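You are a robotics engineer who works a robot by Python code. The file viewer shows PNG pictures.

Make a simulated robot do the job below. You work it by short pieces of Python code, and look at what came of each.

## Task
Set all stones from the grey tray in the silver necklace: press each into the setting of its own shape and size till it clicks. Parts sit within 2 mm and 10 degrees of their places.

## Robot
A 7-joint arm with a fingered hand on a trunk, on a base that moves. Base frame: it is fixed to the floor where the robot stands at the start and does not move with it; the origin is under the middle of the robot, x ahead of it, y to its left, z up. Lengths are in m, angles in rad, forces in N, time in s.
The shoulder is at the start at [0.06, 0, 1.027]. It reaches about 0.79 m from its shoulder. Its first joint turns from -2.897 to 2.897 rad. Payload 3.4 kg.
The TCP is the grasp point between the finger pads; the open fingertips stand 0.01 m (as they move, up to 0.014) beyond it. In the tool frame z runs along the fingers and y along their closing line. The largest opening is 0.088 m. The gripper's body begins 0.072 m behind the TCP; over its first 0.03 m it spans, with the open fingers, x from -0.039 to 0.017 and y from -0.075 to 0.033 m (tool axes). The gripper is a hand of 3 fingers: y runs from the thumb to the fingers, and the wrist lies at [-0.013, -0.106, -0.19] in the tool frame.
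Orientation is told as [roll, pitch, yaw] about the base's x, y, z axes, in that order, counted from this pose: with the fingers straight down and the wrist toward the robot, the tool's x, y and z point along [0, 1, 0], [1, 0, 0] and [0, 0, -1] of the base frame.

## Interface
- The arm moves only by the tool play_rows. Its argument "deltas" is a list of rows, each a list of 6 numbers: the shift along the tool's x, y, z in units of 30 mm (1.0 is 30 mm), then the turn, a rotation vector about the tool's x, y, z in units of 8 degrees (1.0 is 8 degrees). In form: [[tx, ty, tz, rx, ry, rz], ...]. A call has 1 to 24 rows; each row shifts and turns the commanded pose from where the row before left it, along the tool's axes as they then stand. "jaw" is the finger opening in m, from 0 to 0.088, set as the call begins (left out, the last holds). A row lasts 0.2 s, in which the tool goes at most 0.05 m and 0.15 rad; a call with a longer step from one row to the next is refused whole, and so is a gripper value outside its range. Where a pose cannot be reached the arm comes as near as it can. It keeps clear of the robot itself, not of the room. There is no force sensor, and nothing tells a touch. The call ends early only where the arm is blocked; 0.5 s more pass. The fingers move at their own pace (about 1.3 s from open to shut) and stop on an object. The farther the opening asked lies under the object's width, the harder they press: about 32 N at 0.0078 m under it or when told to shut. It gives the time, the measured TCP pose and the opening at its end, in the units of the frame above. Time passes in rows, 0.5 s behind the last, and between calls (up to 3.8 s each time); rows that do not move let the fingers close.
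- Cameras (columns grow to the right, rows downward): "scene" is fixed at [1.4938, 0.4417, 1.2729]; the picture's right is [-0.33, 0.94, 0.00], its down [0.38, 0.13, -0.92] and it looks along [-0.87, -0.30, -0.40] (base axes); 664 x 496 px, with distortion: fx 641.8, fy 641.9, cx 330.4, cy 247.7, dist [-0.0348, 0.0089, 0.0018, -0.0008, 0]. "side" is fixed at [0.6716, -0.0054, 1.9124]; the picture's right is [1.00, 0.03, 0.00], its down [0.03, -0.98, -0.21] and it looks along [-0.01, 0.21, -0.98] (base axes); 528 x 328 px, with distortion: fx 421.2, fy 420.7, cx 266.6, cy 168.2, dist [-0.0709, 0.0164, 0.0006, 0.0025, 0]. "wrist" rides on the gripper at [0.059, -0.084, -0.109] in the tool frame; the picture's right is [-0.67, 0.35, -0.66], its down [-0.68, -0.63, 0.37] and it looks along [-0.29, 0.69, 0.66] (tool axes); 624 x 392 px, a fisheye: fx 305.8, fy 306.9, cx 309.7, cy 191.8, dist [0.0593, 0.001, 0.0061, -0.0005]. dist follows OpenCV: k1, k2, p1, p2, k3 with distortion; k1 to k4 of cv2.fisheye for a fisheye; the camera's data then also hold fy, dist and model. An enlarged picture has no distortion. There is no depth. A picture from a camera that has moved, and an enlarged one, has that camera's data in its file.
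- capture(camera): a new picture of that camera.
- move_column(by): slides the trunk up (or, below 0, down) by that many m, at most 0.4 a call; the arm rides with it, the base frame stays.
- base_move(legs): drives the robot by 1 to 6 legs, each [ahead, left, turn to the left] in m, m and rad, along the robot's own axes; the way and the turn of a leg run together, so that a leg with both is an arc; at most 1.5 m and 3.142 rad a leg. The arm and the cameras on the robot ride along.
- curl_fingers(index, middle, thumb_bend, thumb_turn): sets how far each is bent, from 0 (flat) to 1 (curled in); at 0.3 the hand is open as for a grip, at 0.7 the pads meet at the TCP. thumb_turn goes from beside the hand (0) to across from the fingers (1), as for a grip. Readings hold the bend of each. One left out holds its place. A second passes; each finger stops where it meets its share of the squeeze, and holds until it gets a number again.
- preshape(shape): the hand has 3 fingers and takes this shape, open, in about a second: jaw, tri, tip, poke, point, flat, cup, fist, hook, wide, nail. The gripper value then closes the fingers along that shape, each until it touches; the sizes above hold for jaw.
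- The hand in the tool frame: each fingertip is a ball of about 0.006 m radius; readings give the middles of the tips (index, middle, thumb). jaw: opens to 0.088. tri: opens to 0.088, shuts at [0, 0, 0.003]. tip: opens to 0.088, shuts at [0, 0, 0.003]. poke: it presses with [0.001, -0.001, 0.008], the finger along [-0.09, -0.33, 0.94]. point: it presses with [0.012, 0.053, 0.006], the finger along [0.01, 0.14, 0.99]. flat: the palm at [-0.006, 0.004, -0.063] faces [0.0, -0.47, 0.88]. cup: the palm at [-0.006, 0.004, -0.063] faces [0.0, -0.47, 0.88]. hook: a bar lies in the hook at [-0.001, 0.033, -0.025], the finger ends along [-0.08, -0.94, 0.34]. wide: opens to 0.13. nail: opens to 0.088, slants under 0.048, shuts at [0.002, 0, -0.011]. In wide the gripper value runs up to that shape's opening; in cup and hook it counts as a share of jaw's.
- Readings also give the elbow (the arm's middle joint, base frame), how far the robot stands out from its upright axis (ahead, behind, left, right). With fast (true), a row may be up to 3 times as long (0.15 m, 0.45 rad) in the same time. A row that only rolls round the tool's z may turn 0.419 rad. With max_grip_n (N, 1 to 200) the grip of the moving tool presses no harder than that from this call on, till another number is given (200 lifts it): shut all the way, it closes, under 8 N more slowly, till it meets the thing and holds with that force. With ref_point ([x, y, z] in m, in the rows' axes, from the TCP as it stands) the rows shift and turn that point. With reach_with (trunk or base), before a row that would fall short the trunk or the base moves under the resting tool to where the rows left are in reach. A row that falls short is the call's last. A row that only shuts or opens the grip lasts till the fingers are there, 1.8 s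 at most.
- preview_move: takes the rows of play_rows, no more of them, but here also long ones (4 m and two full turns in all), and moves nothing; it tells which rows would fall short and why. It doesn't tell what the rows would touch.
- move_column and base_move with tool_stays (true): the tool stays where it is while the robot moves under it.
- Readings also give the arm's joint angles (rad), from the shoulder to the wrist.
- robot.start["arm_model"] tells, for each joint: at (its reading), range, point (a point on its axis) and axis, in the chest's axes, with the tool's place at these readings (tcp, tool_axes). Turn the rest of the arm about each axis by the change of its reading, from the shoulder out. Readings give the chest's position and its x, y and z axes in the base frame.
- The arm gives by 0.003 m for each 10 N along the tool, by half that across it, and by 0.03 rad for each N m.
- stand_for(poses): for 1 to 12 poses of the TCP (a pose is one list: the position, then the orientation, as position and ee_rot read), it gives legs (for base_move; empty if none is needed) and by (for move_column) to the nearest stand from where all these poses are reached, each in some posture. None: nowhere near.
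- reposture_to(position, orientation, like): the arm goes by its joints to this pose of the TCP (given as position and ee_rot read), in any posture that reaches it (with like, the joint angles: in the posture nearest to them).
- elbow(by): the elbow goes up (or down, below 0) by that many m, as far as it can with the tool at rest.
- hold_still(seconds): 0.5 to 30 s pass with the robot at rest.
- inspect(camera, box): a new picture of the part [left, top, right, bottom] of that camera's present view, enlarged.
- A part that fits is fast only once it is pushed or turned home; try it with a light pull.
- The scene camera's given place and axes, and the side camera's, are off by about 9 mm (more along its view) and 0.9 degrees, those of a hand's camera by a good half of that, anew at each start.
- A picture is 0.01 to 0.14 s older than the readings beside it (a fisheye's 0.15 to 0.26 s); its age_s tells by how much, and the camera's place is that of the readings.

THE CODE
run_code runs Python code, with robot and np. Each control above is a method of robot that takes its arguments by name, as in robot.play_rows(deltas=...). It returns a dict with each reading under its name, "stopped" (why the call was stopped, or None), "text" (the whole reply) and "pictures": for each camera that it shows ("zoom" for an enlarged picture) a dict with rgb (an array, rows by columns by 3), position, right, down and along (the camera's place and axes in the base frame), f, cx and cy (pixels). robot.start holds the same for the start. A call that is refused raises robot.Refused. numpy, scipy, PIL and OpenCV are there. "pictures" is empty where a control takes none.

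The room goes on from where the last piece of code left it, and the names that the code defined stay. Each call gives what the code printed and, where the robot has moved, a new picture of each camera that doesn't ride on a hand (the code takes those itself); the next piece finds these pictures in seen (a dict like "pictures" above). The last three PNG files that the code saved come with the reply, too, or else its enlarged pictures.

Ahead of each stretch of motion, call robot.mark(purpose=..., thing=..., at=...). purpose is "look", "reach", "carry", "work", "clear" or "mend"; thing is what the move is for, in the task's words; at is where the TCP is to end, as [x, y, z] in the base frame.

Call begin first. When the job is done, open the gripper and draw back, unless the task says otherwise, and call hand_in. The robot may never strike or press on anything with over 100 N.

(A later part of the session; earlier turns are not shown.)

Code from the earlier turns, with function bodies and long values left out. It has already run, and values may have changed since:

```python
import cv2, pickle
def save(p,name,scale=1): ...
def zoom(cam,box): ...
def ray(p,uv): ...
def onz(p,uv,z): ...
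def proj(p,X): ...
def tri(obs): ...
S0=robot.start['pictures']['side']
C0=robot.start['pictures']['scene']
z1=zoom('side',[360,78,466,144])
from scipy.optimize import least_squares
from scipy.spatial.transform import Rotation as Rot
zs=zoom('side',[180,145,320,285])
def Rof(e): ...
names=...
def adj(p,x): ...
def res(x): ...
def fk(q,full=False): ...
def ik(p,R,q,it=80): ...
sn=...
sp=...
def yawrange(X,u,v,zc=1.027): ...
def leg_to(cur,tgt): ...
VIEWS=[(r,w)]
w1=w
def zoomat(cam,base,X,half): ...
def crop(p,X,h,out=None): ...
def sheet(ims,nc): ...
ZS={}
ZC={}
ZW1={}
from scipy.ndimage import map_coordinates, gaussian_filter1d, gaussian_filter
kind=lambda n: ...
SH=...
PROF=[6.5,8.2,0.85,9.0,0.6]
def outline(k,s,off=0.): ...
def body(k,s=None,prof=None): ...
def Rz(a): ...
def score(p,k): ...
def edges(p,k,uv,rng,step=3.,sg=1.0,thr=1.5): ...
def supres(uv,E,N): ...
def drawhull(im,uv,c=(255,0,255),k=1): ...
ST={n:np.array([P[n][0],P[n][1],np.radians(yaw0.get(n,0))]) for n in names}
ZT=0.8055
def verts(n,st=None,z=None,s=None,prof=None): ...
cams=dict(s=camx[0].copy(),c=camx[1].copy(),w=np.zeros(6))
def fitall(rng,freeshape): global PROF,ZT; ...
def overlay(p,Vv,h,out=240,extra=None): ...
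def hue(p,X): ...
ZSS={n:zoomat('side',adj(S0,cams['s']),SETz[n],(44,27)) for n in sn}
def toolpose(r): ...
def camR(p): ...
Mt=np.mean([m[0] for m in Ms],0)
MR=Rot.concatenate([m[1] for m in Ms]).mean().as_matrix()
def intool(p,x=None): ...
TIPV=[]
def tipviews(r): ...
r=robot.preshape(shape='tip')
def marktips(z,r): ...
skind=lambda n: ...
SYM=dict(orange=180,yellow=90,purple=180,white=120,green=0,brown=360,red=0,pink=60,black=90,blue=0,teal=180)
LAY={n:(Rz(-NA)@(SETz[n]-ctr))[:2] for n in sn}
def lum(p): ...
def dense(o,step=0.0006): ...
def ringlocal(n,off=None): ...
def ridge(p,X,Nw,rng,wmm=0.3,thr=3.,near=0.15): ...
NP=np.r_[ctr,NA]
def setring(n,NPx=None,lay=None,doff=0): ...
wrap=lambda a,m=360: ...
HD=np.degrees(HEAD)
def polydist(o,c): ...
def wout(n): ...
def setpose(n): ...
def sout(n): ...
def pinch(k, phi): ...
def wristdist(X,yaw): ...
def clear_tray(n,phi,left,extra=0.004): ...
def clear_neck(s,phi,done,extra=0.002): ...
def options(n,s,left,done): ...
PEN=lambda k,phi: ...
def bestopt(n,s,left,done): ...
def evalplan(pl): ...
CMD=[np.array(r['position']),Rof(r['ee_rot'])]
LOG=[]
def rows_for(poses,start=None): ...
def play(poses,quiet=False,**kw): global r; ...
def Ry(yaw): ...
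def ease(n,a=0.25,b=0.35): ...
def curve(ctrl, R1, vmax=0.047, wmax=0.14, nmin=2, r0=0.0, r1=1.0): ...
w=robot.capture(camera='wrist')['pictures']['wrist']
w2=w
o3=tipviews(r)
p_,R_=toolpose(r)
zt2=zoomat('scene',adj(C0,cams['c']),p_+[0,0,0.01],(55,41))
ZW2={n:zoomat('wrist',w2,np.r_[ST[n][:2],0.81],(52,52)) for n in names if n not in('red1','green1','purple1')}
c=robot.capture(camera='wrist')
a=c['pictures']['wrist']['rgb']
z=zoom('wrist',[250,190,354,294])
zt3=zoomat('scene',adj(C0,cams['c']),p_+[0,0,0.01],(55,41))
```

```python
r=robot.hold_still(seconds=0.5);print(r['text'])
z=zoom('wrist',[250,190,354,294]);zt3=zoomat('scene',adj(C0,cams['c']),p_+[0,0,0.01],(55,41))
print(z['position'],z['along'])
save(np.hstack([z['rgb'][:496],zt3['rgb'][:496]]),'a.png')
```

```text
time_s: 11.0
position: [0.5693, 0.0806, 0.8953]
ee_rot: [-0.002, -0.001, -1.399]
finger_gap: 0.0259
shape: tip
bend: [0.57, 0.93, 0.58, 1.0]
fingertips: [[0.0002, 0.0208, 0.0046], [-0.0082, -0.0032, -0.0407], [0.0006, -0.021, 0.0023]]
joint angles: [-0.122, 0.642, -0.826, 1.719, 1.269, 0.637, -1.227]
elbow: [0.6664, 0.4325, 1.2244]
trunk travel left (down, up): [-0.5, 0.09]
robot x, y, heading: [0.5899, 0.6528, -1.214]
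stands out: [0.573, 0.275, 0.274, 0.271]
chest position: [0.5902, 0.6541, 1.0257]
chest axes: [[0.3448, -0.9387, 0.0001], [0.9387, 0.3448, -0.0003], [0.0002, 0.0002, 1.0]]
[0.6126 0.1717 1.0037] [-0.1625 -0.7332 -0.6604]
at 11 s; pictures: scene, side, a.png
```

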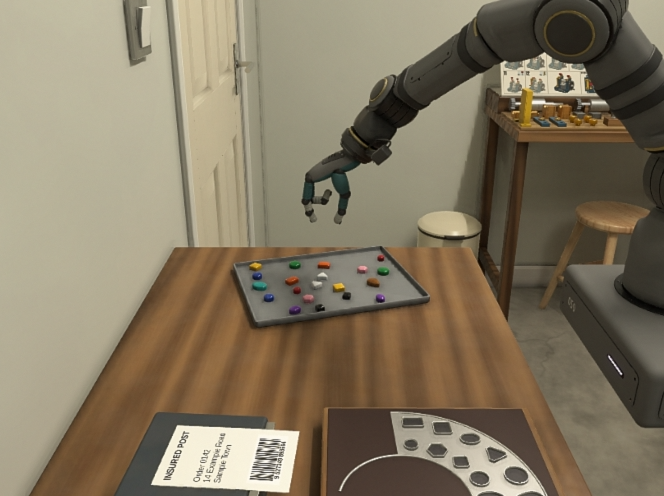

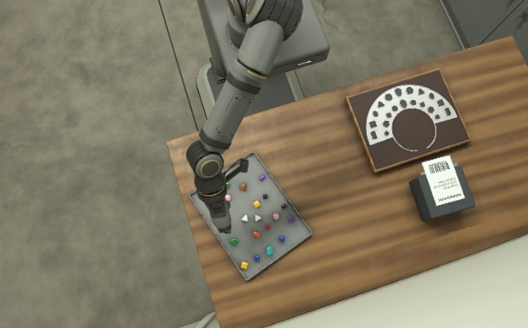

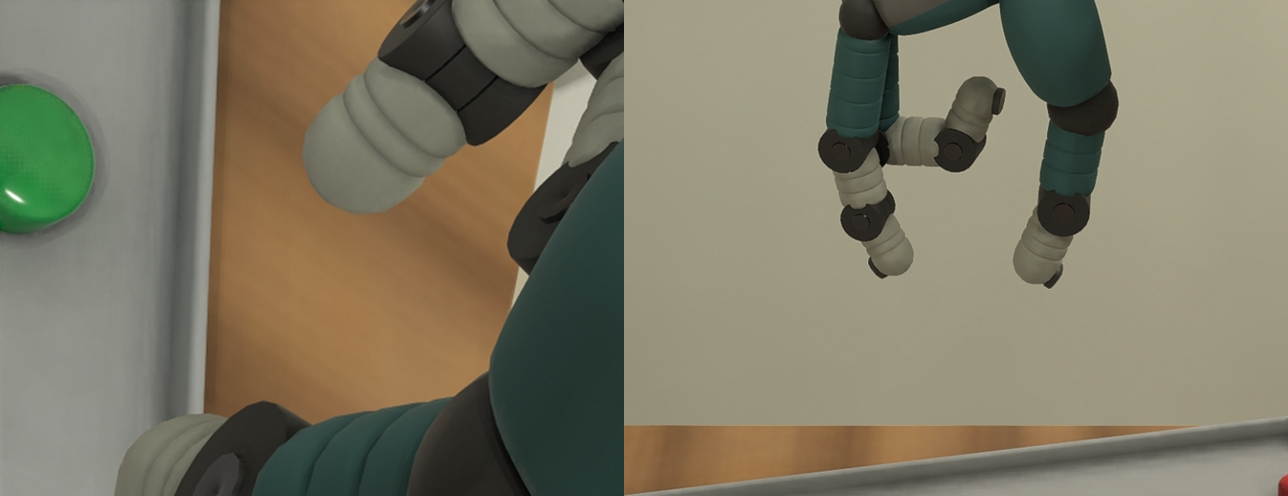

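```python
TIPV.pop()
w2=robot.capture(camera='wrist')['pictures']['wrist'];r2=r
o3=tipviews(r);p_,R_=toolpose(r)
zt2=zoomat('scene',adj(C0,cams['c']),p_+[0,0,0.01],(55,41))
ZW2={n:zoomat('wrist',w2,np.r_[ST[n][:2],0.81],(52,52)) for n in names if n not in('red1','green1','purple1')}
ims=[]
for rr,o in TIPV:
    for i in(0,2):
        ims.append(crop(intool(o[i]),np.array(rr['fingertips'][i]),150,450))
save(sheet(ims,3),'a.png');save(zt2,'b.png',2)
print([proj(intool(o[i]),np.array(rr['fingertips'][i])) for rr,o in TIPV for i in(0,2)])
```

```text
[array([[308.1703, 313.5789]]), array([[335.0317, 288.0195]]), array([[307.6512, 311.7152]]), array([[335.0317, 288.0195]]), array([[311.0709, 305.4572]]), array([[321.4935, 291.2885]])]
at 11 s; pictures: a.png, b.png
```

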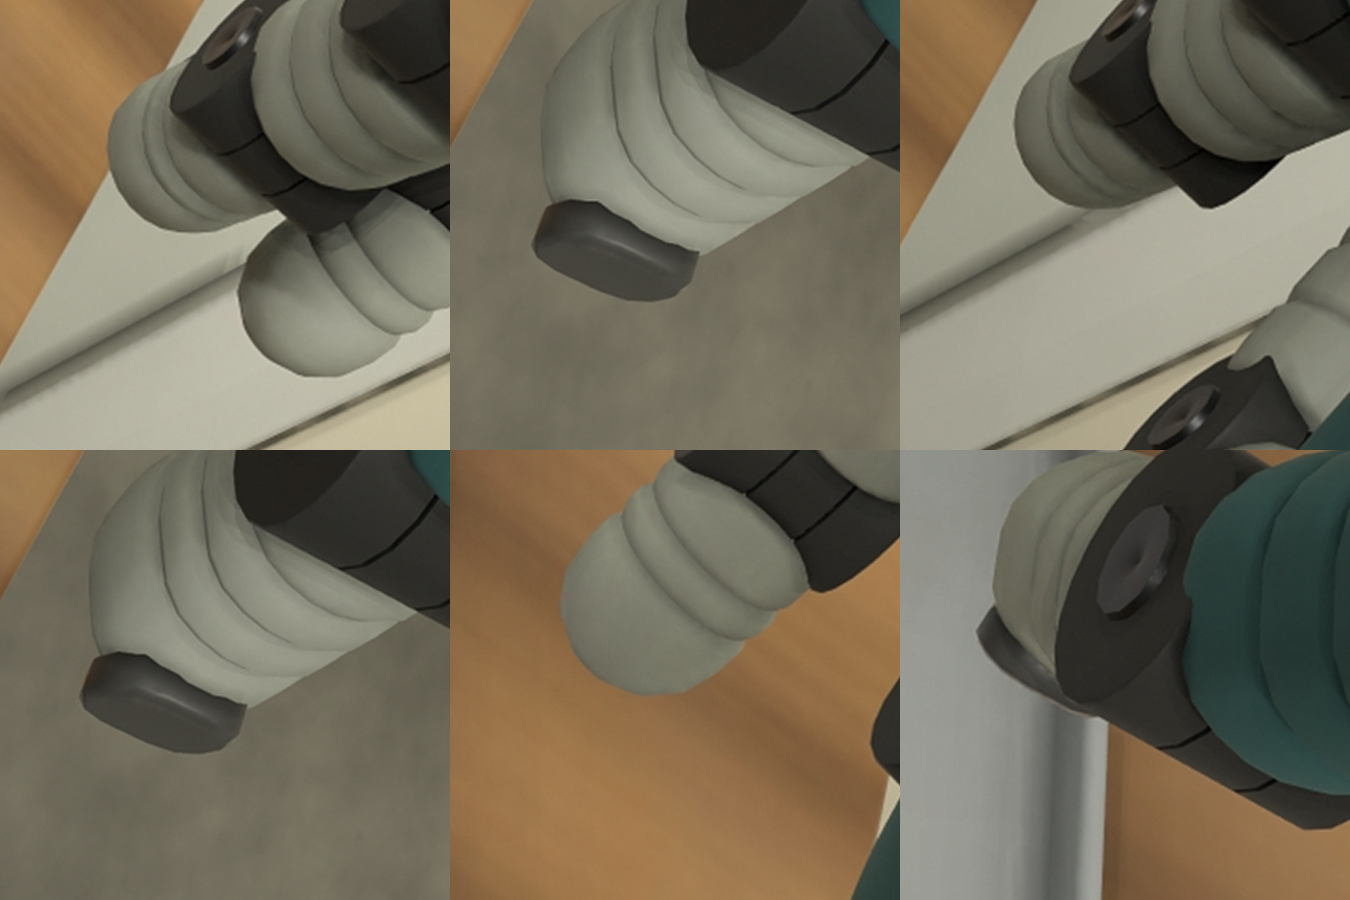

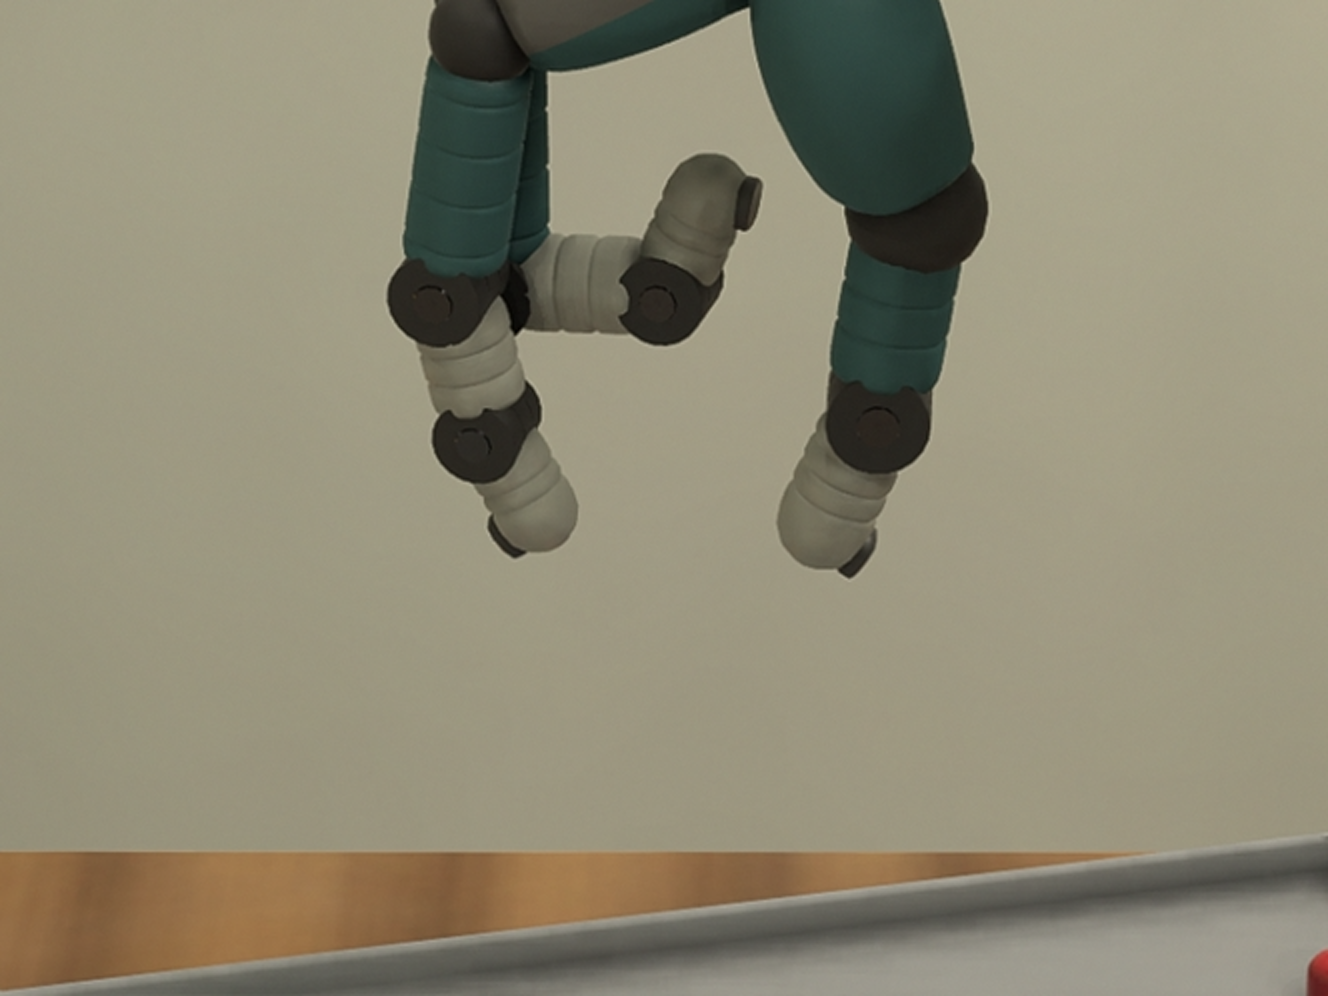

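```python
def gradmag(p):
    if '_G' not in p:
        lab=cv2.cvtColor(p['rgb'].astype(np.float32)/255,cv2.COLOR_RGB2Lab)
        p['_G']=np.sqrt(sum(gaussian_filter(lab[...,c],1.0,order=o)**2 for c in range(3) for o in((0,1),(1,0))))
    return p['_G']
def snap(p,pts,rng=3.5):
    pts=np.array(pts,float);A=np.c_[2*pts,np.ones(len(pts))];c=np.linalg.lstsq(A,(pts**2).sum(1),rcond=None)[0];ce=c[:2];rad=np.sqrt(c[2]+ce@ce)
    a=np.unwrap(np.arctan2(*(pts-ce).T[::-1]));a=np.linspace(a.min(),a.max(),24);dd=np.c_[np.cos(a),np.sin(a)];d=np.arange(-rng,rng,.2)
    xy=ce+dd[:,None]*(rad+d)[None,:,None];g=map_coordinates(gradmag(p),[xy[...,1],xy[...,0]],order=3)
    return xy[np.arange(24),g.argmax(1)]
def frompanel(j,i,off,pts):
    rr,o=TIPV[j];u=proj(intool(o[i]),np.array(rr['fingertips'][i]))[0]
    return (j,i,o[i],snap(o[i],(np.array(pts)-off)/1.5-150+u))
BW=[frompanel(2,0,(450,450),[(587,540),(570,567),(562,605),(572,645),(595,675),(630,692),(665,695),(700,683)]),
    frompanel(2,2,(900,450),[(1060,463),(1030,480),(1005,512),(997,540),(994,570),(996,598)]),
    frompanel(0,0,(0,0),[(130,95),(113,120),(108,150),(115,182),(138,212),(165,228),(195,232)]),
    frompanel(0,1,(0,0),[(0,0),(1,1),(0,1)]) if 0 else None,
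    frompanel(0,2,(450,0),[(560,52),(545,90),(541,140),(548,190)])]
BW=[b for b in BW if b]
BC=[(2,0,zt2,snap(zt2,np.array([(570,485),(577,510),(570,535),(553,549),(535,552)])/2,2)),(2,2,zt2,snap(zt2,np.array([(783,497),(778,520),(784,545),(800,563),(825,569)])/2,2))]
def ballres(p,C,rad,pts):
    d=ray(p,pts);v=C-p['position'];return (np.linalg.norm(v-d*(d@v)[:,None],axis=1)-rad)*1000
def withpose(p,pos,R):
    q=dict(p);q['position']=pos;q['right'],q['down'],q['along']=R.T;return q
def camof(tp,tR,m): return tp+tR@(Mt+m[:3]),tR@Rot.from_rotvec(m[3:]).as_matrix()@MR
def coarse(PICS,w,z):
    cen=[]
    for n in PICS:
        if kind(n) in('black','white'): continue
        p=PICS[n];X=np.r_[ST[n][:2],z+.004];m=(score(p,kind(n))>14).astype(np.uint8);nl,lb,stt,cc=cv2.connectedComponentsWithStats(m);u=np.array(m.shape[::-1])/2
        j=1+np.argmin(np.linalg.norm(cc[1:]-u,axis=1)+1e3*(stt[1:,4]<500));cen.append((p,X,cc[j]))
    return least_squares(lambda x:np.r_[np.concatenate([proj(adj(p,x),X)[0]-c for p,X,c in cen]),x[:3]/.01,x[3:]/.02],np.zeros(6),loss='soft_l1',x_scale=1e-3).x
x2=coarse(ZW2,w2,ZT);print(x2)
for n in names:
    for D in(ZS,ZC,ZW1,ZW2):
        if n in D: score(D[n],kind(n))
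PIC=dict(s=ZS,c=ZC,w=ZW1,x=ZW2);cams['x']=x2;RD=dict(w=VIEWS[1][0],x=r2);WB=dict(w=w1,x=w2)
MOUNT=np.zeros(6);RAD=np.array([5.75,6.3])/1000
TIPS={(j,i):np.array(TIPV[j][0]['fingertips'][i]) for j in(0,2) for i in(0,2)};TK=list(TIPS)
def toolfromcam(p,m):
    R=camR(p)@(Rot.from_rotvec(m[3:]).as_matrix()@MR).T;return p['position']-R@(Mt+m[:3]),R
def fitall2(rng):
    global ZT,PROF,MOUNT,RAD
    E={(c,n):edges(PIC[c][n],kind(n),proj(adj(PIC[c][n],cams[c]),verts(n)),rng*dict(s=.6,x=1.5).get(c,1),sg=1.3 if c=='x' else 1) for c in 'scwx' for n in PIC[c]}
    ks=list(SH);x0=np.r_[np.concatenate([cams[c] for c in 'scwx']),ZT,np.concatenate([ST[n] for n in names]),MOUNT,RAD,np.concatenate([TIPS[k] for k in TK]),PROF,np.concatenate([SH[k] for k in ks])]
    def un(x):
        cm=dict(zip('scwx',x[:24].reshape(4,6)));st=dict(zip(names,x[25:85].reshape(20,3)));sh={};i=110
        for k in ks: sh[k]=x[i:i+len(SH[k])];i+=len(SH[k])
        return cm,x[24],st,x[85:91],x[91:93],dict(zip(TK,x[93:105].reshape(4,3))),x[105:110],sh
    rob=lambda v:np.sign(v)*np.sqrt(np.log1p(v*v))
    def f(x,dbg=False):
        cm,z,st,m,rad,tp,pr,sh=un(x);rr=[]
        for n in names:
            Vv=verts(n,st[n],z,sh[kind(n)],pr)
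            for c in 'scwx':
                if n in PIC[c]: rr.append(rob(supres(proj(adj(PIC[c][n],cm[c]),Vv),*E[c,n])*(1 if c=='x' else 2))*0.4)
        e=np.concatenate(rr);rr=[e]
        rr.append((x[105:]-x0[105:]));rr.append((x[27:85:3]-x0[27:85:3])*np.array([1e3 if kind(n) in('red','green','blue') else 1 for n in names]))
        for c in 'sc': rr+=[cm[c][:3]/.007,cm[c][3:]/.011]
        rr+=[m[:3]/.004,m[3:]/.006,(rad-[.00575,.0063])/.0003]
        for c in 'wx':
            tp_,tR=toolfromcam(adj(WB[c],cm[c]),m);a,b=toolpose(RD[c]);rr+=[(tp_-a)/.0007,Rot.from_matrix(tR@b.T).as_rotvec()/.0015]
            if dbg: print(c,(tp_-a)*1000,Rot.from_matrix(tR@b.T).as_rotvec()*1000)
        for k in TK: rr.append((tp[k]-TIPV[k[0]][0]['fingertips'][k[1]])/.0006)
        for j,i,p,pts in BW: rr.append(ballres(intool(p,m),tp[j,i],rad[i//2],pts)/.25)
        for j,i,p,pts in BC: rr.append(ballres(adj(p,cm['c']),tp_+tR@tp[j,i],rad[i//2],pts)/.25)
        if dbg: print('edge',np.median(np.abs(e))/.8,'balls',[np.round(np.abs(v).mean()*.25,2) for v in rr[-6:]])
        return np.concatenate(rr)
    s=least_squares(f,x0,x_scale='jac',max_nfev=12);f(s.x,True)
    cm,ZT,st,MOUNT,RAD,tp,pr,sh=un(s.x);cams.update(cm);ST.update(st);TIPS.update(tp);PROF=list(pr);SH.update({k:list(v) for k,v in sh.items()})
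for rng in(6,4,3): fitall2(rng)
print('ZT',ZT,'mount',MOUNT,RAD,TIPS,np.array(PROF));print({k:np.round(v,2) for k,v in SH.items()},cams)
save(sheet([overlay(adj(ZW2[n],cams['x']),verts(n),130) for n in ZW2],6),'a.png')
```

```text
[-0.0021  0.0053  0.013   0.001  -0.0009 -0.0036]
w [0.0686 0.9166 0.3926] [-0.0522  0.8234  0.6731]
x [ 0.0218 -0.855  -0.1962] [ 0.1261 -1.0812 -0.5466]
edge 0.19286466283567172 balls [np.float64(0.06), np.float64(0.06), np.float64(0.04), np.float64(0.06), np.float64(0.05), np.float64(0.05)]
w [0.279  1.0478 0.3774] [-0.0437  1.0028  0.5736]
x [-0.1845 -0.6341 -0.1056] [ 0.1072 -1.2715 -0.5932]
edge 0.19517832312226424 balls [np.float64(0.06), np.float64(0.06), np.float64(0.04), np.float64(0.06), np.float64(0.05), np.float64(0.05)]
w [0.2775 1.05   0.381 ] [-0.0437  1.0043  0.5746]
x [-0.1824 -0.6343 -0.106 ] [ 0.1049 -1.2703 -0.5957]
edge 0.21352294818172976 balls [np.float64(0.06), np.float64(0.06), np.float64(0.04), np.float64(0.06), np.float64(0.05), np.float64(0.05)]
ZT 0.804789916408311 mount [-0.0039 -0.0029 -0.0004  0.0027  0.0042  0.0054] [0.0057 0.0064] {(0, 0): array([0.0053, 0.0489, 0.0021]), (0, 2): array([ 0.0005, -0.0497,  0.0008]), (2, 0): array([0.0002, 0.0197, 0.0039]), (2, 2): array([ 0.0005, -0.0201,  0.0026])} [5.7293 6.872  0.9007 7.7315 0.726 ]
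{'red': array([11.6]), 'green': array([19.6]), 'blue': array([15.62]), 'purple': array([17.59, 12.65]), 'teal': array([24.73, 17.81]), 'pink': array([15.4]), 'black': array([11.6 , 12.  ,  1.07]), 'yellow': array([15.73, 16.5 ,  1.18]), 'orange': array([19.53, 11.67,  1.04]), 'white': array([5.88, 9.24]), 'brown': array([24.55, 16.64,  0.36,  0.  ])} {'s': array([-0.0026,  0.0003, -0.0055, -0.0056, -0.0008,  0.0048]), 'c': array([-0.0069, -0.0078, -0.0148, -0.0051,  0.0074,  0.0202]), 'w': array([-0.0042,  0.0025,  0.0013,  0.0031, -0.0026, -0.0049]), 'x': array([-0.0024,  0.0029,  0.0015,  0.0025, -0.0027, -0.0042])}
at 11 s; pictures: a.png
```

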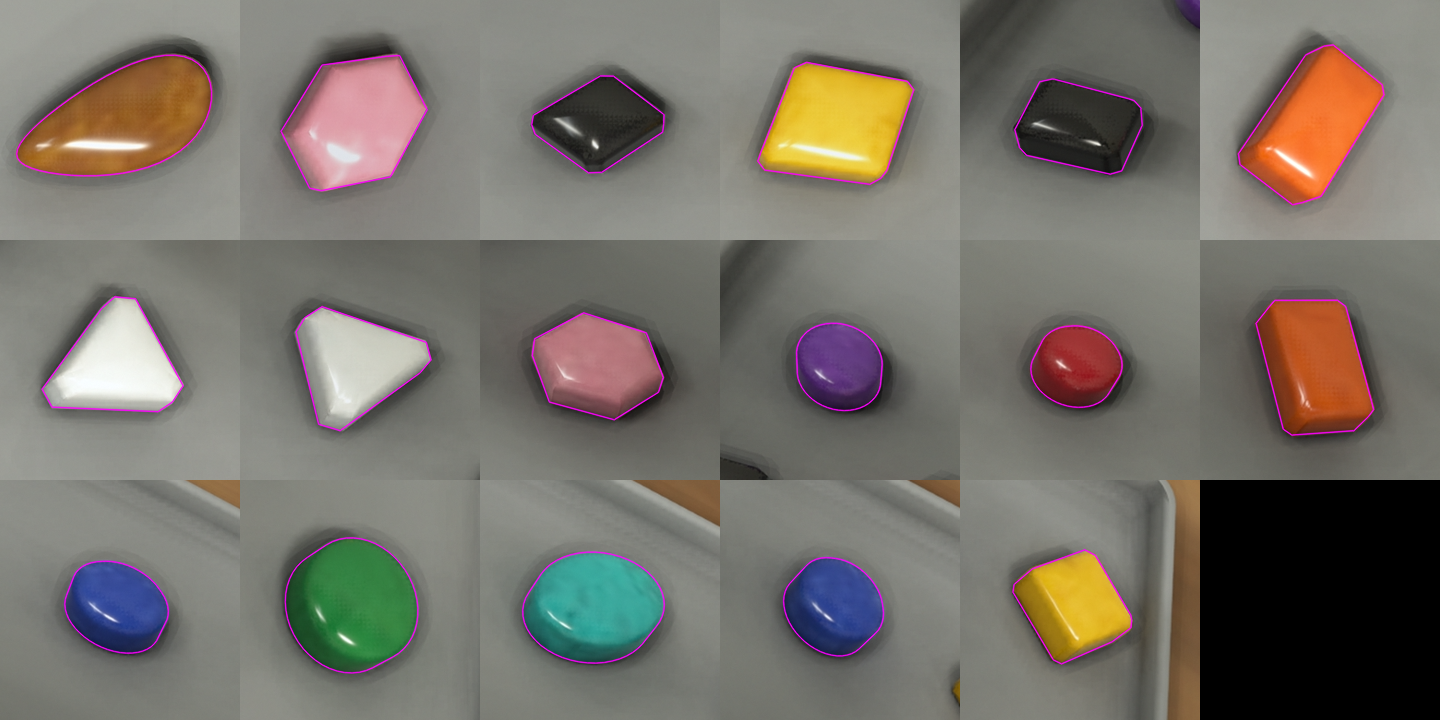

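```python
LEFT=list(names)
def truecam(p,tp,tR): return withpose(p,*camof(tp,tR,MOUNT))
def pose_x(tp,tR,x): return tp+x[:3],Rot.from_rotvec(x[3:6]).as_matrix()@tR
rob=lambda v:np.sign(v)*np.sqrt(np.log1p(v*v))
def handmask(tips):
    # capsules (tool frame) that hide things from the wrist camera
    i,t=np.array(tips[0]),np.array(tips[2])
    return [(i,i+[0,.008,-.012],.0075),(i+[0,.008,-.012],np.array([0.003,i[1]*.6+.022,-.03]),.009),(np.array([0.003,i[1]*.6+.022,-.03]),np.array([.005,.025,-.068]),.011),
            (t,t+[0,-.007,-.015],.009),(t+[0,-.007,-.015],np.array([0,t[1]*.5-.022,-.042]),.011),(np.array([0,t[1]*.5-.022,-.042]),np.array([0,-.03,-.075]),.014),(np.array([-.008,-.003,-.04]),np.array([-.008,.02,-.03]),.009)]
def hidden(Xt,tips,skip=(),grow=0.):
    # Xt: points in the tool frame
    c=Mt+MOUNT[:3];v=Xt-c;L=np.linalg.norm(v,axis=1);d=v/L[:,None];h=np.zeros(len(Xt),bool)
    for j,(a,b,rad) in enumerate(handmask(tips)):
        if j in skip: continue
        for s in np.linspace(0,1,7):
            q=a+(b-a)*s-c;al=d@q;h|=(np.linalg.norm(q-d*al[:,None],axis=1)<rad+grow)&(al<L+0.004)
    return h
def wz(Xt,half=52): return zoomat('wrist',intool(w1,MOUNT),Xt,(half,half))
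def locate_tray(target=None,nmax=6,show=None,guess=None):
    tp,tR=toolpose(r) if guess is None else guess;cand=[]
    for n in LEFT:
        if n==target: continue
        Xt=(verts(n)-tp)@tR;u=proj(intool(w1,MOUNT),Xt.mean(0))[0]
        if 40<u[0]<580 and 35<u[1]<357 and (Xt.mean(0)-Mt)@MR[:,2]>0.03 and not hidden(Xt[::4],r['fingertips'],grow=.002).any(): cand.append((np.linalg.norm(Xt.mean(0)),n,Xt.mean(0)))
    cand=sorted(cand,key=lambda c:c[0])[:nmax];pics={n:wz(X) for _,n,X in cand}
    if target: pics[target]=wz((verts(target).mean(0)-tp)@tR)
    x=np.zeros(6)
    for rng in(2.2,1.0,.45,.3):
        E={}
        for n,p in pics.items():
            a,b=pose_x(tp,tR,x);q=truecam(p,a,b);Vv=verts(n);ppm=p['f']/((Vv.mean(0)-q['position'])@q['along'])/1000
            e,nn=edges(p,kind(n),proj(q,Vv),rng*ppm,step=5,sg=1.4,thr=1.0)
            if len(e): ok=~hidden((onz(q,e,ZT+.003)-a)@b,r['fingertips']);e,nn=e[ok],nn[ok]
            E[n]=(e,nn,ppm)
        def f(x):
            a,b=pose_x(tp,tR,x)
            return np.concatenate([rob(supres(proj(truecam(p,a,b),verts(n)),*E[n][:2])/E[n][2]/(rng/3))*.4 for n,p in pics.items()]+[x[:3]/.001,x[3:]/.002])
        x=least_squares(f,x,x_scale=1e-3).x
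    a,b=pose_x(tp,tR,x);q={n:round(float(np.median(np.abs(supres(proj(truecam(p,a,b),verts(n)),*E[n][:2])/E[n][2]))),2) for n,p in pics.items() if len(E[n][0])}
    print('tray fix: vision-reading mm',np.round((a-toolpose(r)[0])*1000,2),'mrad',np.round(x[3:]*1000,1),'vision-cmd',np.round((a-CMD[0])*1000,2),np.round(Rot.from_matrix(b@CMD[1].T).as_rotvec()*1000,1),q)
    if show: save(sheet([overlay(truecam(p,a,b),verts(n),200,300) for n,p in pics.items()],4),show)
    return a,b
a,b=locate_tray('orange1')
n='orange1';GZ=0.0103
want=np.r_[ST[n][:2],ZT+GZ+0.004];wR=Ry(np.degrees(ST[n][2])+180)
print(want,a)
def corrected(want,wR,a,b): return CMD[0]+want-a,wR@b.T@CMD[1]
tp_,tR_=corrected(want,wR,a,b)
ps_=curve([tp_+[0,0,.03],tp_],tR_,vmax=.025);ps_+=[ps_[-1]]*2
play(ps_)
a,b=locate_tray('orange1',show='a.png');print('to go',(want-a)*1000)
save(zoomat('scene',adj(C0,cams['c']),want,(55,41)),'b.png',2)
```

```text
tray fix: vision-reading mm [-0.15 -0.66 -0.17] mrad [ 0.2 -0.8 -0.5] vision-cmd [1.04 0.74 0.13] [-1.1  1.   5.2] {'white1': 0.05, 'green2': 0.05, 'pink1': 0.08, 'white2': 0.1, 'orange2': 0.03, 'yellow1': 0.04, 'orange1': 0.05}
[0.5678 0.0765 0.8191] [0.5692 0.0799 0.8951]
t 12.4 pos [0.5692 0.0772 0.8182] err mm [ 2.4  1.4 -0.8] rot mrad [-2.  3. -1.] gap 0.0259 tips [0.0002, 0.0208, 0.0046] [0.0, -0.0212, 0.0029]  {"joints allow a turn about the tool's z of": [2.269, -1.571]}
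tray fix: vision-reading mm [-1.62  0.06  2.95] mrad [-0.4 -1.6  0.6] vision-cmd [0.78 1.45 2.19] [-2.8  1.2 -0.7] {'white1': 0.06, 'white2': 0.08, 'orange2': 0.05, 'yellow1': 0.04, 'red2': 0.06, 'brown': 0.04}
to go [ 0.2582 -0.7148 -2.0556]
at 12 s; pictures: scene, side, a.png, b.png
```

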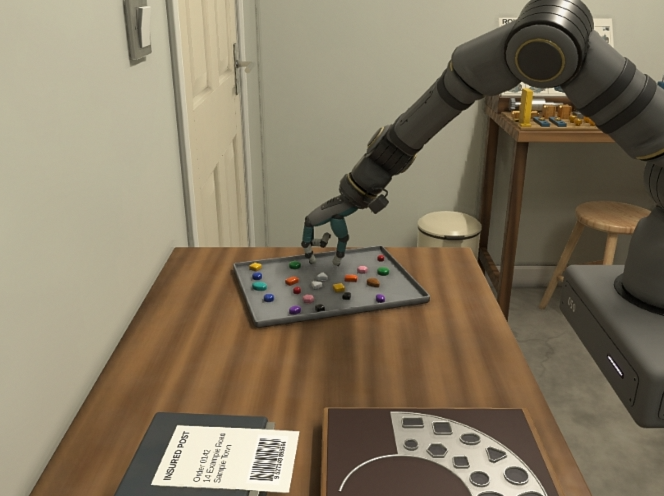

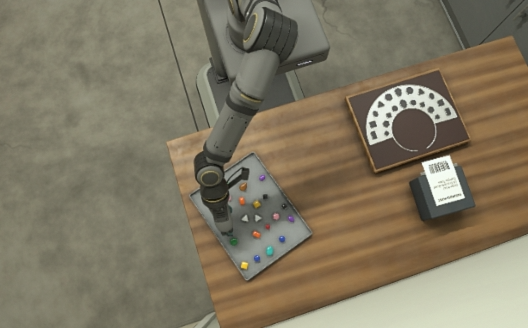

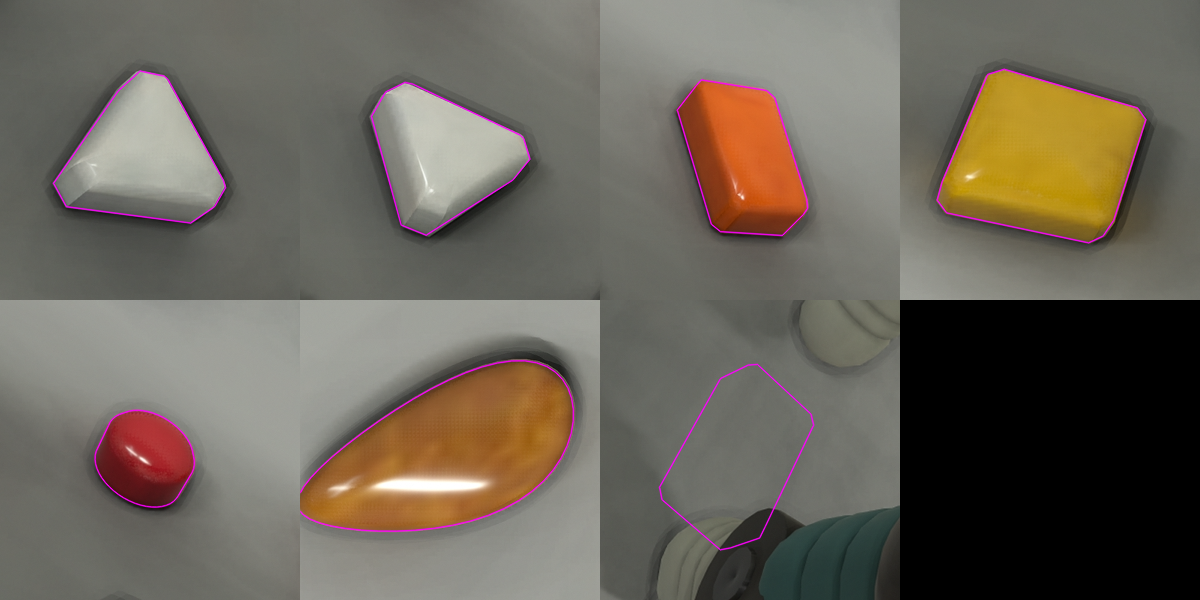

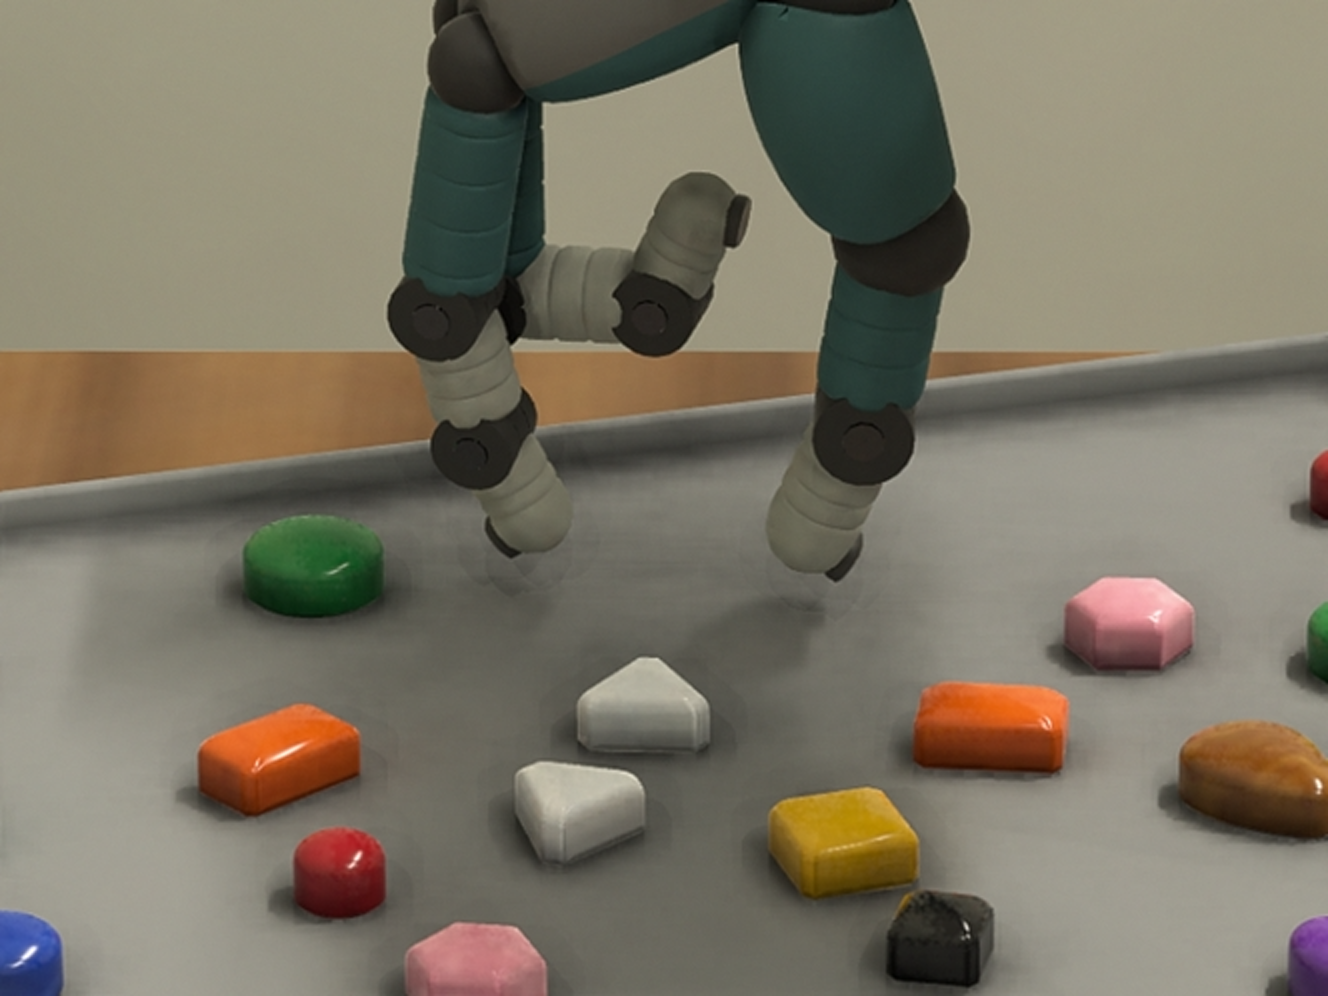

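```python
zq=zoomat('scene',adj(C0,cams['c']),want,(55,41));q=adj(zq,cams['c'])
print('pred balls',proj(q,a+np.array([TIPS[2,0],TIPS[2,2]])@b.T)*2)
for i,pts in((0,[(563,487),(571,510),(564,535),(547,550),(530,552)]),(2,[(770,503),(766,526),(772,550),(788,567),(812,574)])):
    e=snap(zq,np.array(pts)/2,2);C=a+b@TIPS[2,i]
    s=least_squares(lambda x:ballres(q,C+x[0]*q['right']+[0,0,x[1]],RAD[i//2],e),[0,0],x_scale=1e-3);print(i,s.x*1000)
print(r['joint angles'],r['elbow'],LOG[0][2]['elbow'])
def refit(n,guess=None,views=None,rngs=(2.5,1.2,.6,.4),show=None):
    st=ST[n].copy() if guess is None else np.array(guess,float);k=kind(n)
    for rng in rngs:
        E=[]
        for q in views:
            Vv=verts(n,st);ppm=q['f']/((Vv.mean(0)-q['position'])@q['along'])/1000
            e,nn=edges(q,k,proj(q,Vv),max(2,rng*ppm),step=3,sg=1.2,thr=1.);E.append((e,nn,ppm))
        s0=st.copy()
        st=least_squares(lambda x:np.concatenate([supres(proj(q,verts(n,x)),e,nn)/ppm/(rng/3) for q,(e,nn,ppm) in zip(views,E)]+[[(x[2]-s0[2])*(1e3 if not SYM[k] else 1)]]),st,loss='cauchy',x_scale=[1e-3,1e-3,.1]).x
    res_=[round(float(np.median(np.abs(supres(proj(q,verts(n,st)),e,nn)/ppm))),2) if len(e) else None for q,(e,nn,ppm) in zip(views,E)]
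    return st,res_
g=onz(q,np.array([991,725])/2,ZT+.004)[0];print(g)
vw=[q,adj(zoomat('side',adj(S0,cams['s']),g,(44,27)),cams['s']),truecam(wz((g-a)@b),a,b)]
st,rs=refit('orange1',[g[0],g[1],np.radians(102)],vw);print(st,np.degrees(st[2]),rs);ST['orange1']=st
save(sheet([overlay(v,verts('orange1'),h,300) for v,h in zip(vw,(60,42,280))],3),'a.png')
def survey(lst):
    out={}
    for n in lst:
        X=verts(n).mean(0);v=[adj(zoomat('scene',adj(C0,cams['c']),X,(55,41)),cams['c'])]
        st,rs=refit(n,None,v,rngs=(1.5,.6,.4));out[n]=(np.round((st-ST[n])*[1000,1000,57.3],1),rs)
    return out
for k,v in survey(LEFT).items(): print(k,v)
```

```text
pred balls [[530.8358 499.8569]
 [810.6913 513.6325]]
0 [-0.0179 -1.8236]
2 [-0.0606 -1.9458]
[-0.009, 0.789, -0.677, 1.724, 1.546, 0.557, -1.496] [0.6635, 0.3995, 1.1909] [0.6671, 0.4313, 1.2222]
[0.6007 0.136  0.8088]
[0.6    0.1356 1.7804] 102.0085265372727 [0.07, 0.11, 0.17]
red1 (array([ 0.2,  0. , -0. ]), [0.01])
green1 (array([ 0.1, -0. ,  0. ]), [0.0])
brown (array([-0.1,  0. ,  0.1]), [0.06])
purple1 (array([-0. , -0. , -0.5]), [0.05])
pink1 (array([0.1, 0. , 0.1]), [0.07])
black1 (array([ 0.2,  0.1, -0.7]), [0.06])
yellow1 (array([0. , 0. , 0.8]), [0.04])
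black2 (array([ 0.2,  0. , -1. ]), [0.06])
orange1 (array([-0.1,  0.1,  0.6]), [0.07])
white1 (array([-0.2, -0. ,  0.1]), [0.07])
white2 (array([-0.4, -0.3,  0. ]), [0.2])
pink2 (array([0. , 0. , 1.3]), [0.05])
purple2 (array([-0.1,  0. ,  0.4]), [0.06])
red2 (array([ 0.1, -0. ,  0. ]), [0.06])
orange2 (array([-0.,  0., -0.]), [0.07])
blue1 (array([-0., -0.,  0.]), [0.01])
green2 (array([ 0., -0., -0.]), [0.06])
teal (array([ 0.1,  0. , -0.8]), [0.05])
blue2 (array([ 0.3,  0.1, -0. ]), [0.06])
yellow2 (array([-0.2, -0.1, -1.6]), [0.04])
at 12 s; pictures: a.png
```

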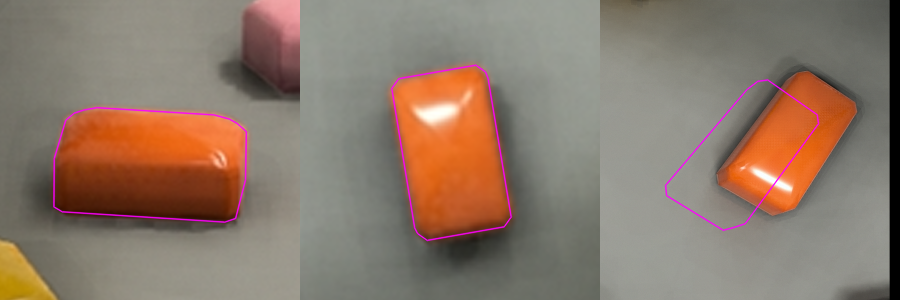

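```python
print(len(ps_))
r=robot.hold_still(seconds=1.0);print(r['time_s'],r['position'],r['ee_rot'],r['elbow'],r['finger_gap'],r['fingertips'])
a,b=locate_tray()
g=np.r_[ST['orange1'][:2],ZT]
vw=[adj(zoomat('scene',adj(C0,cams['c']),g,(55,41)),cams['c']),adj(zoomat('side',adj(S0,cams['s']),g,(44,27)),cams['s']),truecam(wz((g-a)@b),a,b)]
save(sheet([overlay(v,verts('orange1'),h,400) for v,h in zip(vw,(160,110,300))],3),'a.png')
```

```text
7
13.4 [0.5693, 0.0771, 0.8185] [-0.002, -0.001, -1.399] [0.6635, 0.3995, 1.1909] 0.0259 [[0.0002, 0.0208, 0.0046], [-0.0082, -0.0032, -0.0407], [0.0, -0.0212, 0.0029]]
tray fix: vision-reading mm [-1.61  0.04  1.12] mrad [-1.5 -1.7 -0.1] vision-cmd [0.89 1.33 0.66] [-3.9  1.1 -1.3] {'white1': 0.05, 'orange1': 0.1, 'white2': 0.08, 'orange2': 0.05, 'yellow1': 0.05, 'red2': 0.06}
at 13 s; pictures: scene, side, a.png
```

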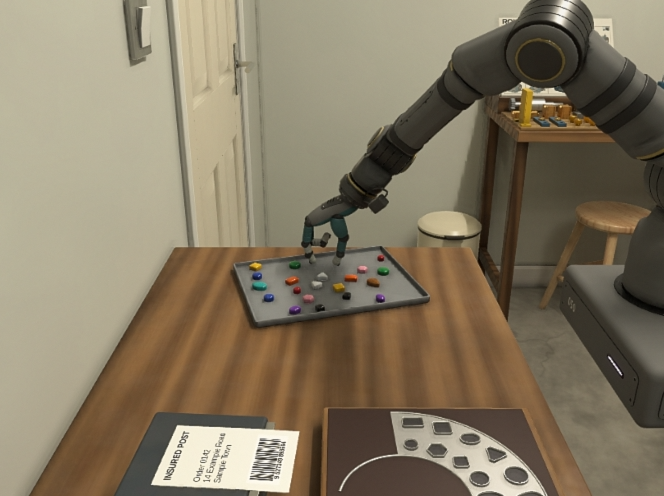

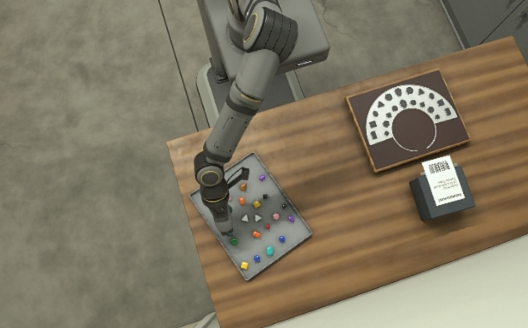

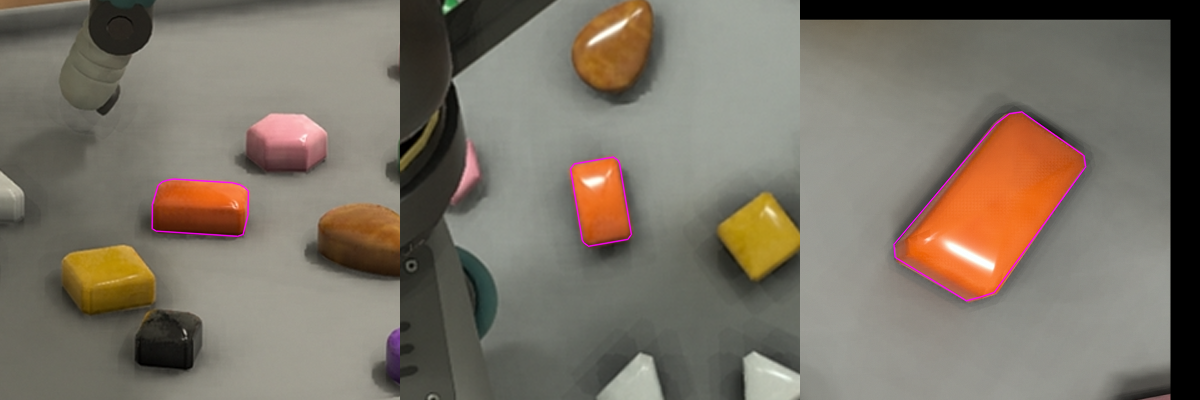

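```python
ST['orange1'],rs=refit('orange1',None,vw,rngs=(.6,.4));print(ST['orange1'],rs)
TRAYC=onz(adj(zs,cams['s']),[(273,17),(124,118),(257,316),(409,205)],ZT+0.008)[:,:2]
SETz=dict(zip(sn,onz(adj(z1,cams['s']),sp,0.829)))
for phi in(0,90,180,270): print(phi,wrap(np.degrees(ST['orange1'][2])+phi-HD),[round(clear_tray('orange1',phi,LEFT,e),1) for e in(.003,.004)])
C=ST['orange1'][:2];d=np.array([np.cos(ST['orange1'][2]),np.sin(ST['orange1'][2])])
print(polydist(wout('brown'),C+d*.0202),polydist(wout('white1'),C-d*.02))
# necklace position from the calibrated fixed cameras
ZCa=zoom('scene',[392,412,502,494])
pc_=dict(rectL=(247,114),sqL=(602,183),ovalL=(938,311),redL=(228,378),hexL=(542,450),blackL=(829,590),blueL=(1056,795))
ob=[(n,np.array(v)/2) for n,v in pc_.items()]
old=dict(s=np.array([-0.0049,0.0038,0.0006,-0.0058,-0.0028,0.0064]))
so={n:proj(adj(ZSS[n],old['s']),setpose(n)[0])[0] for n in sn}
def f(x):
    X=lambda n:Rz(x[3])@np.r_[LAY[n]*x[4],0]+x[:3]
    return np.concatenate([proj(adj(ZSS[n],cams['s']),X(n))[0]-so[n] for n in sn]+[proj(adj(ZCa,cams['c']),X(n))[0]-uv for n,uv in ob])
s=least_squares(f,np.r_[NP,1]);print(s.x,np.abs(s.fun).mean(),NP)
```

```text
[0.5999 0.1357 1.7852] [0.07, 0.13, 0.08]
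0 172.11491486565825 [1.7, 0.8]
90 -97.88508513434175 [8.8, 8.1]
180 -7.885085134341807 [1.7, 0.8]
270 82.11491486565819 [8.8, 8.1]
8.218743734838384 18.191519139650225
[1.0475 0.3592 0.8287 0.3516 0.9937] 0.26046383805189116 [1.0491 0.3651 0.829  0.3545]
at 13 s; pictures: 222_zoom.png
```

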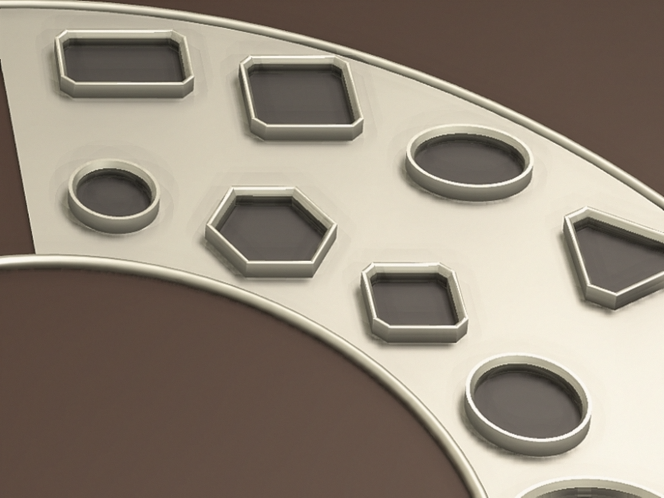

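```python
NP=s.x[:4].copy()
for k_ in LAY: LAY[k_]=LAY[k_]*s.x[4]
def settle(t=0.5):
    global r
    r=robot.hold_still(seconds=t);return r
n='orange1'
wR=Ry(np.degrees(ST[n][2])+180);want=np.r_[ST[n][:2],ZT+GZ+0.003]+wR@[-0.0003,0.001,0]
tp_,tR_=corrected(want,wR,a,b)
robot.mark(purpose='mend',thing='orange rectangular stone (it moved in the tray)',at=[float(v) for v in want])
ps_=curve([CMD[0]+[0,0,.025],CMD[0]*.5+tp_*.5+[0,0,.025],tp_+[0,0,.03],tp_+[0,0,.02],tp_],tR_,vmax=.018);print(len(ps_),[np.round((p-tp_)*1000) for p,_ in ps_])
play(ps_);settle()
a,b=locate_tray('orange1',show='a.png');print('to go',(want-a)*1000)
save(zoomat('scene',adj(C0,cams['c']),want,(55,41)),'b.png',2)
```

```text
8 [array([-32., -57.,   6.]), array([-28., -51.,  17.]), array([-21., -37.,  23.]), array([-13., -23.,  25.]), array([-5., -9., 23.]), array([-0., -1., 13.]), array([-0., -0.,  3.]), array([0., 0., 0.])]
t 15.4 pos [0.6002 0.1327 0.818 ] err mm [ 1.3 -0.6  0.6] rot mrad [3. 6. 2.] gap 0.0259 tips [0.0002, 0.0208, 0.0046] [0.0, -0.0212, 0.0029]  {"joints allow a turn about the tool's z of": [6.283, -2.618]}
tray fix: vision-reading mm [-0.67  1.    0.26] mrad [-2.3  1.7 -0.7] vision-cmd [0.79 0.41 0.73] [0.9 7.3 3.4] {'yellow1': 0.04, 'brown': 0.07, 'white2': 0.06, 'black1': 0.05, 'purple1': 0.07, 'orange2': 0.04, 'orange1': 0.08}
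to go [ 0.0982  0.9203 -0.0734]
at 16 s; pictures: scene, side, a.png, b.png
```

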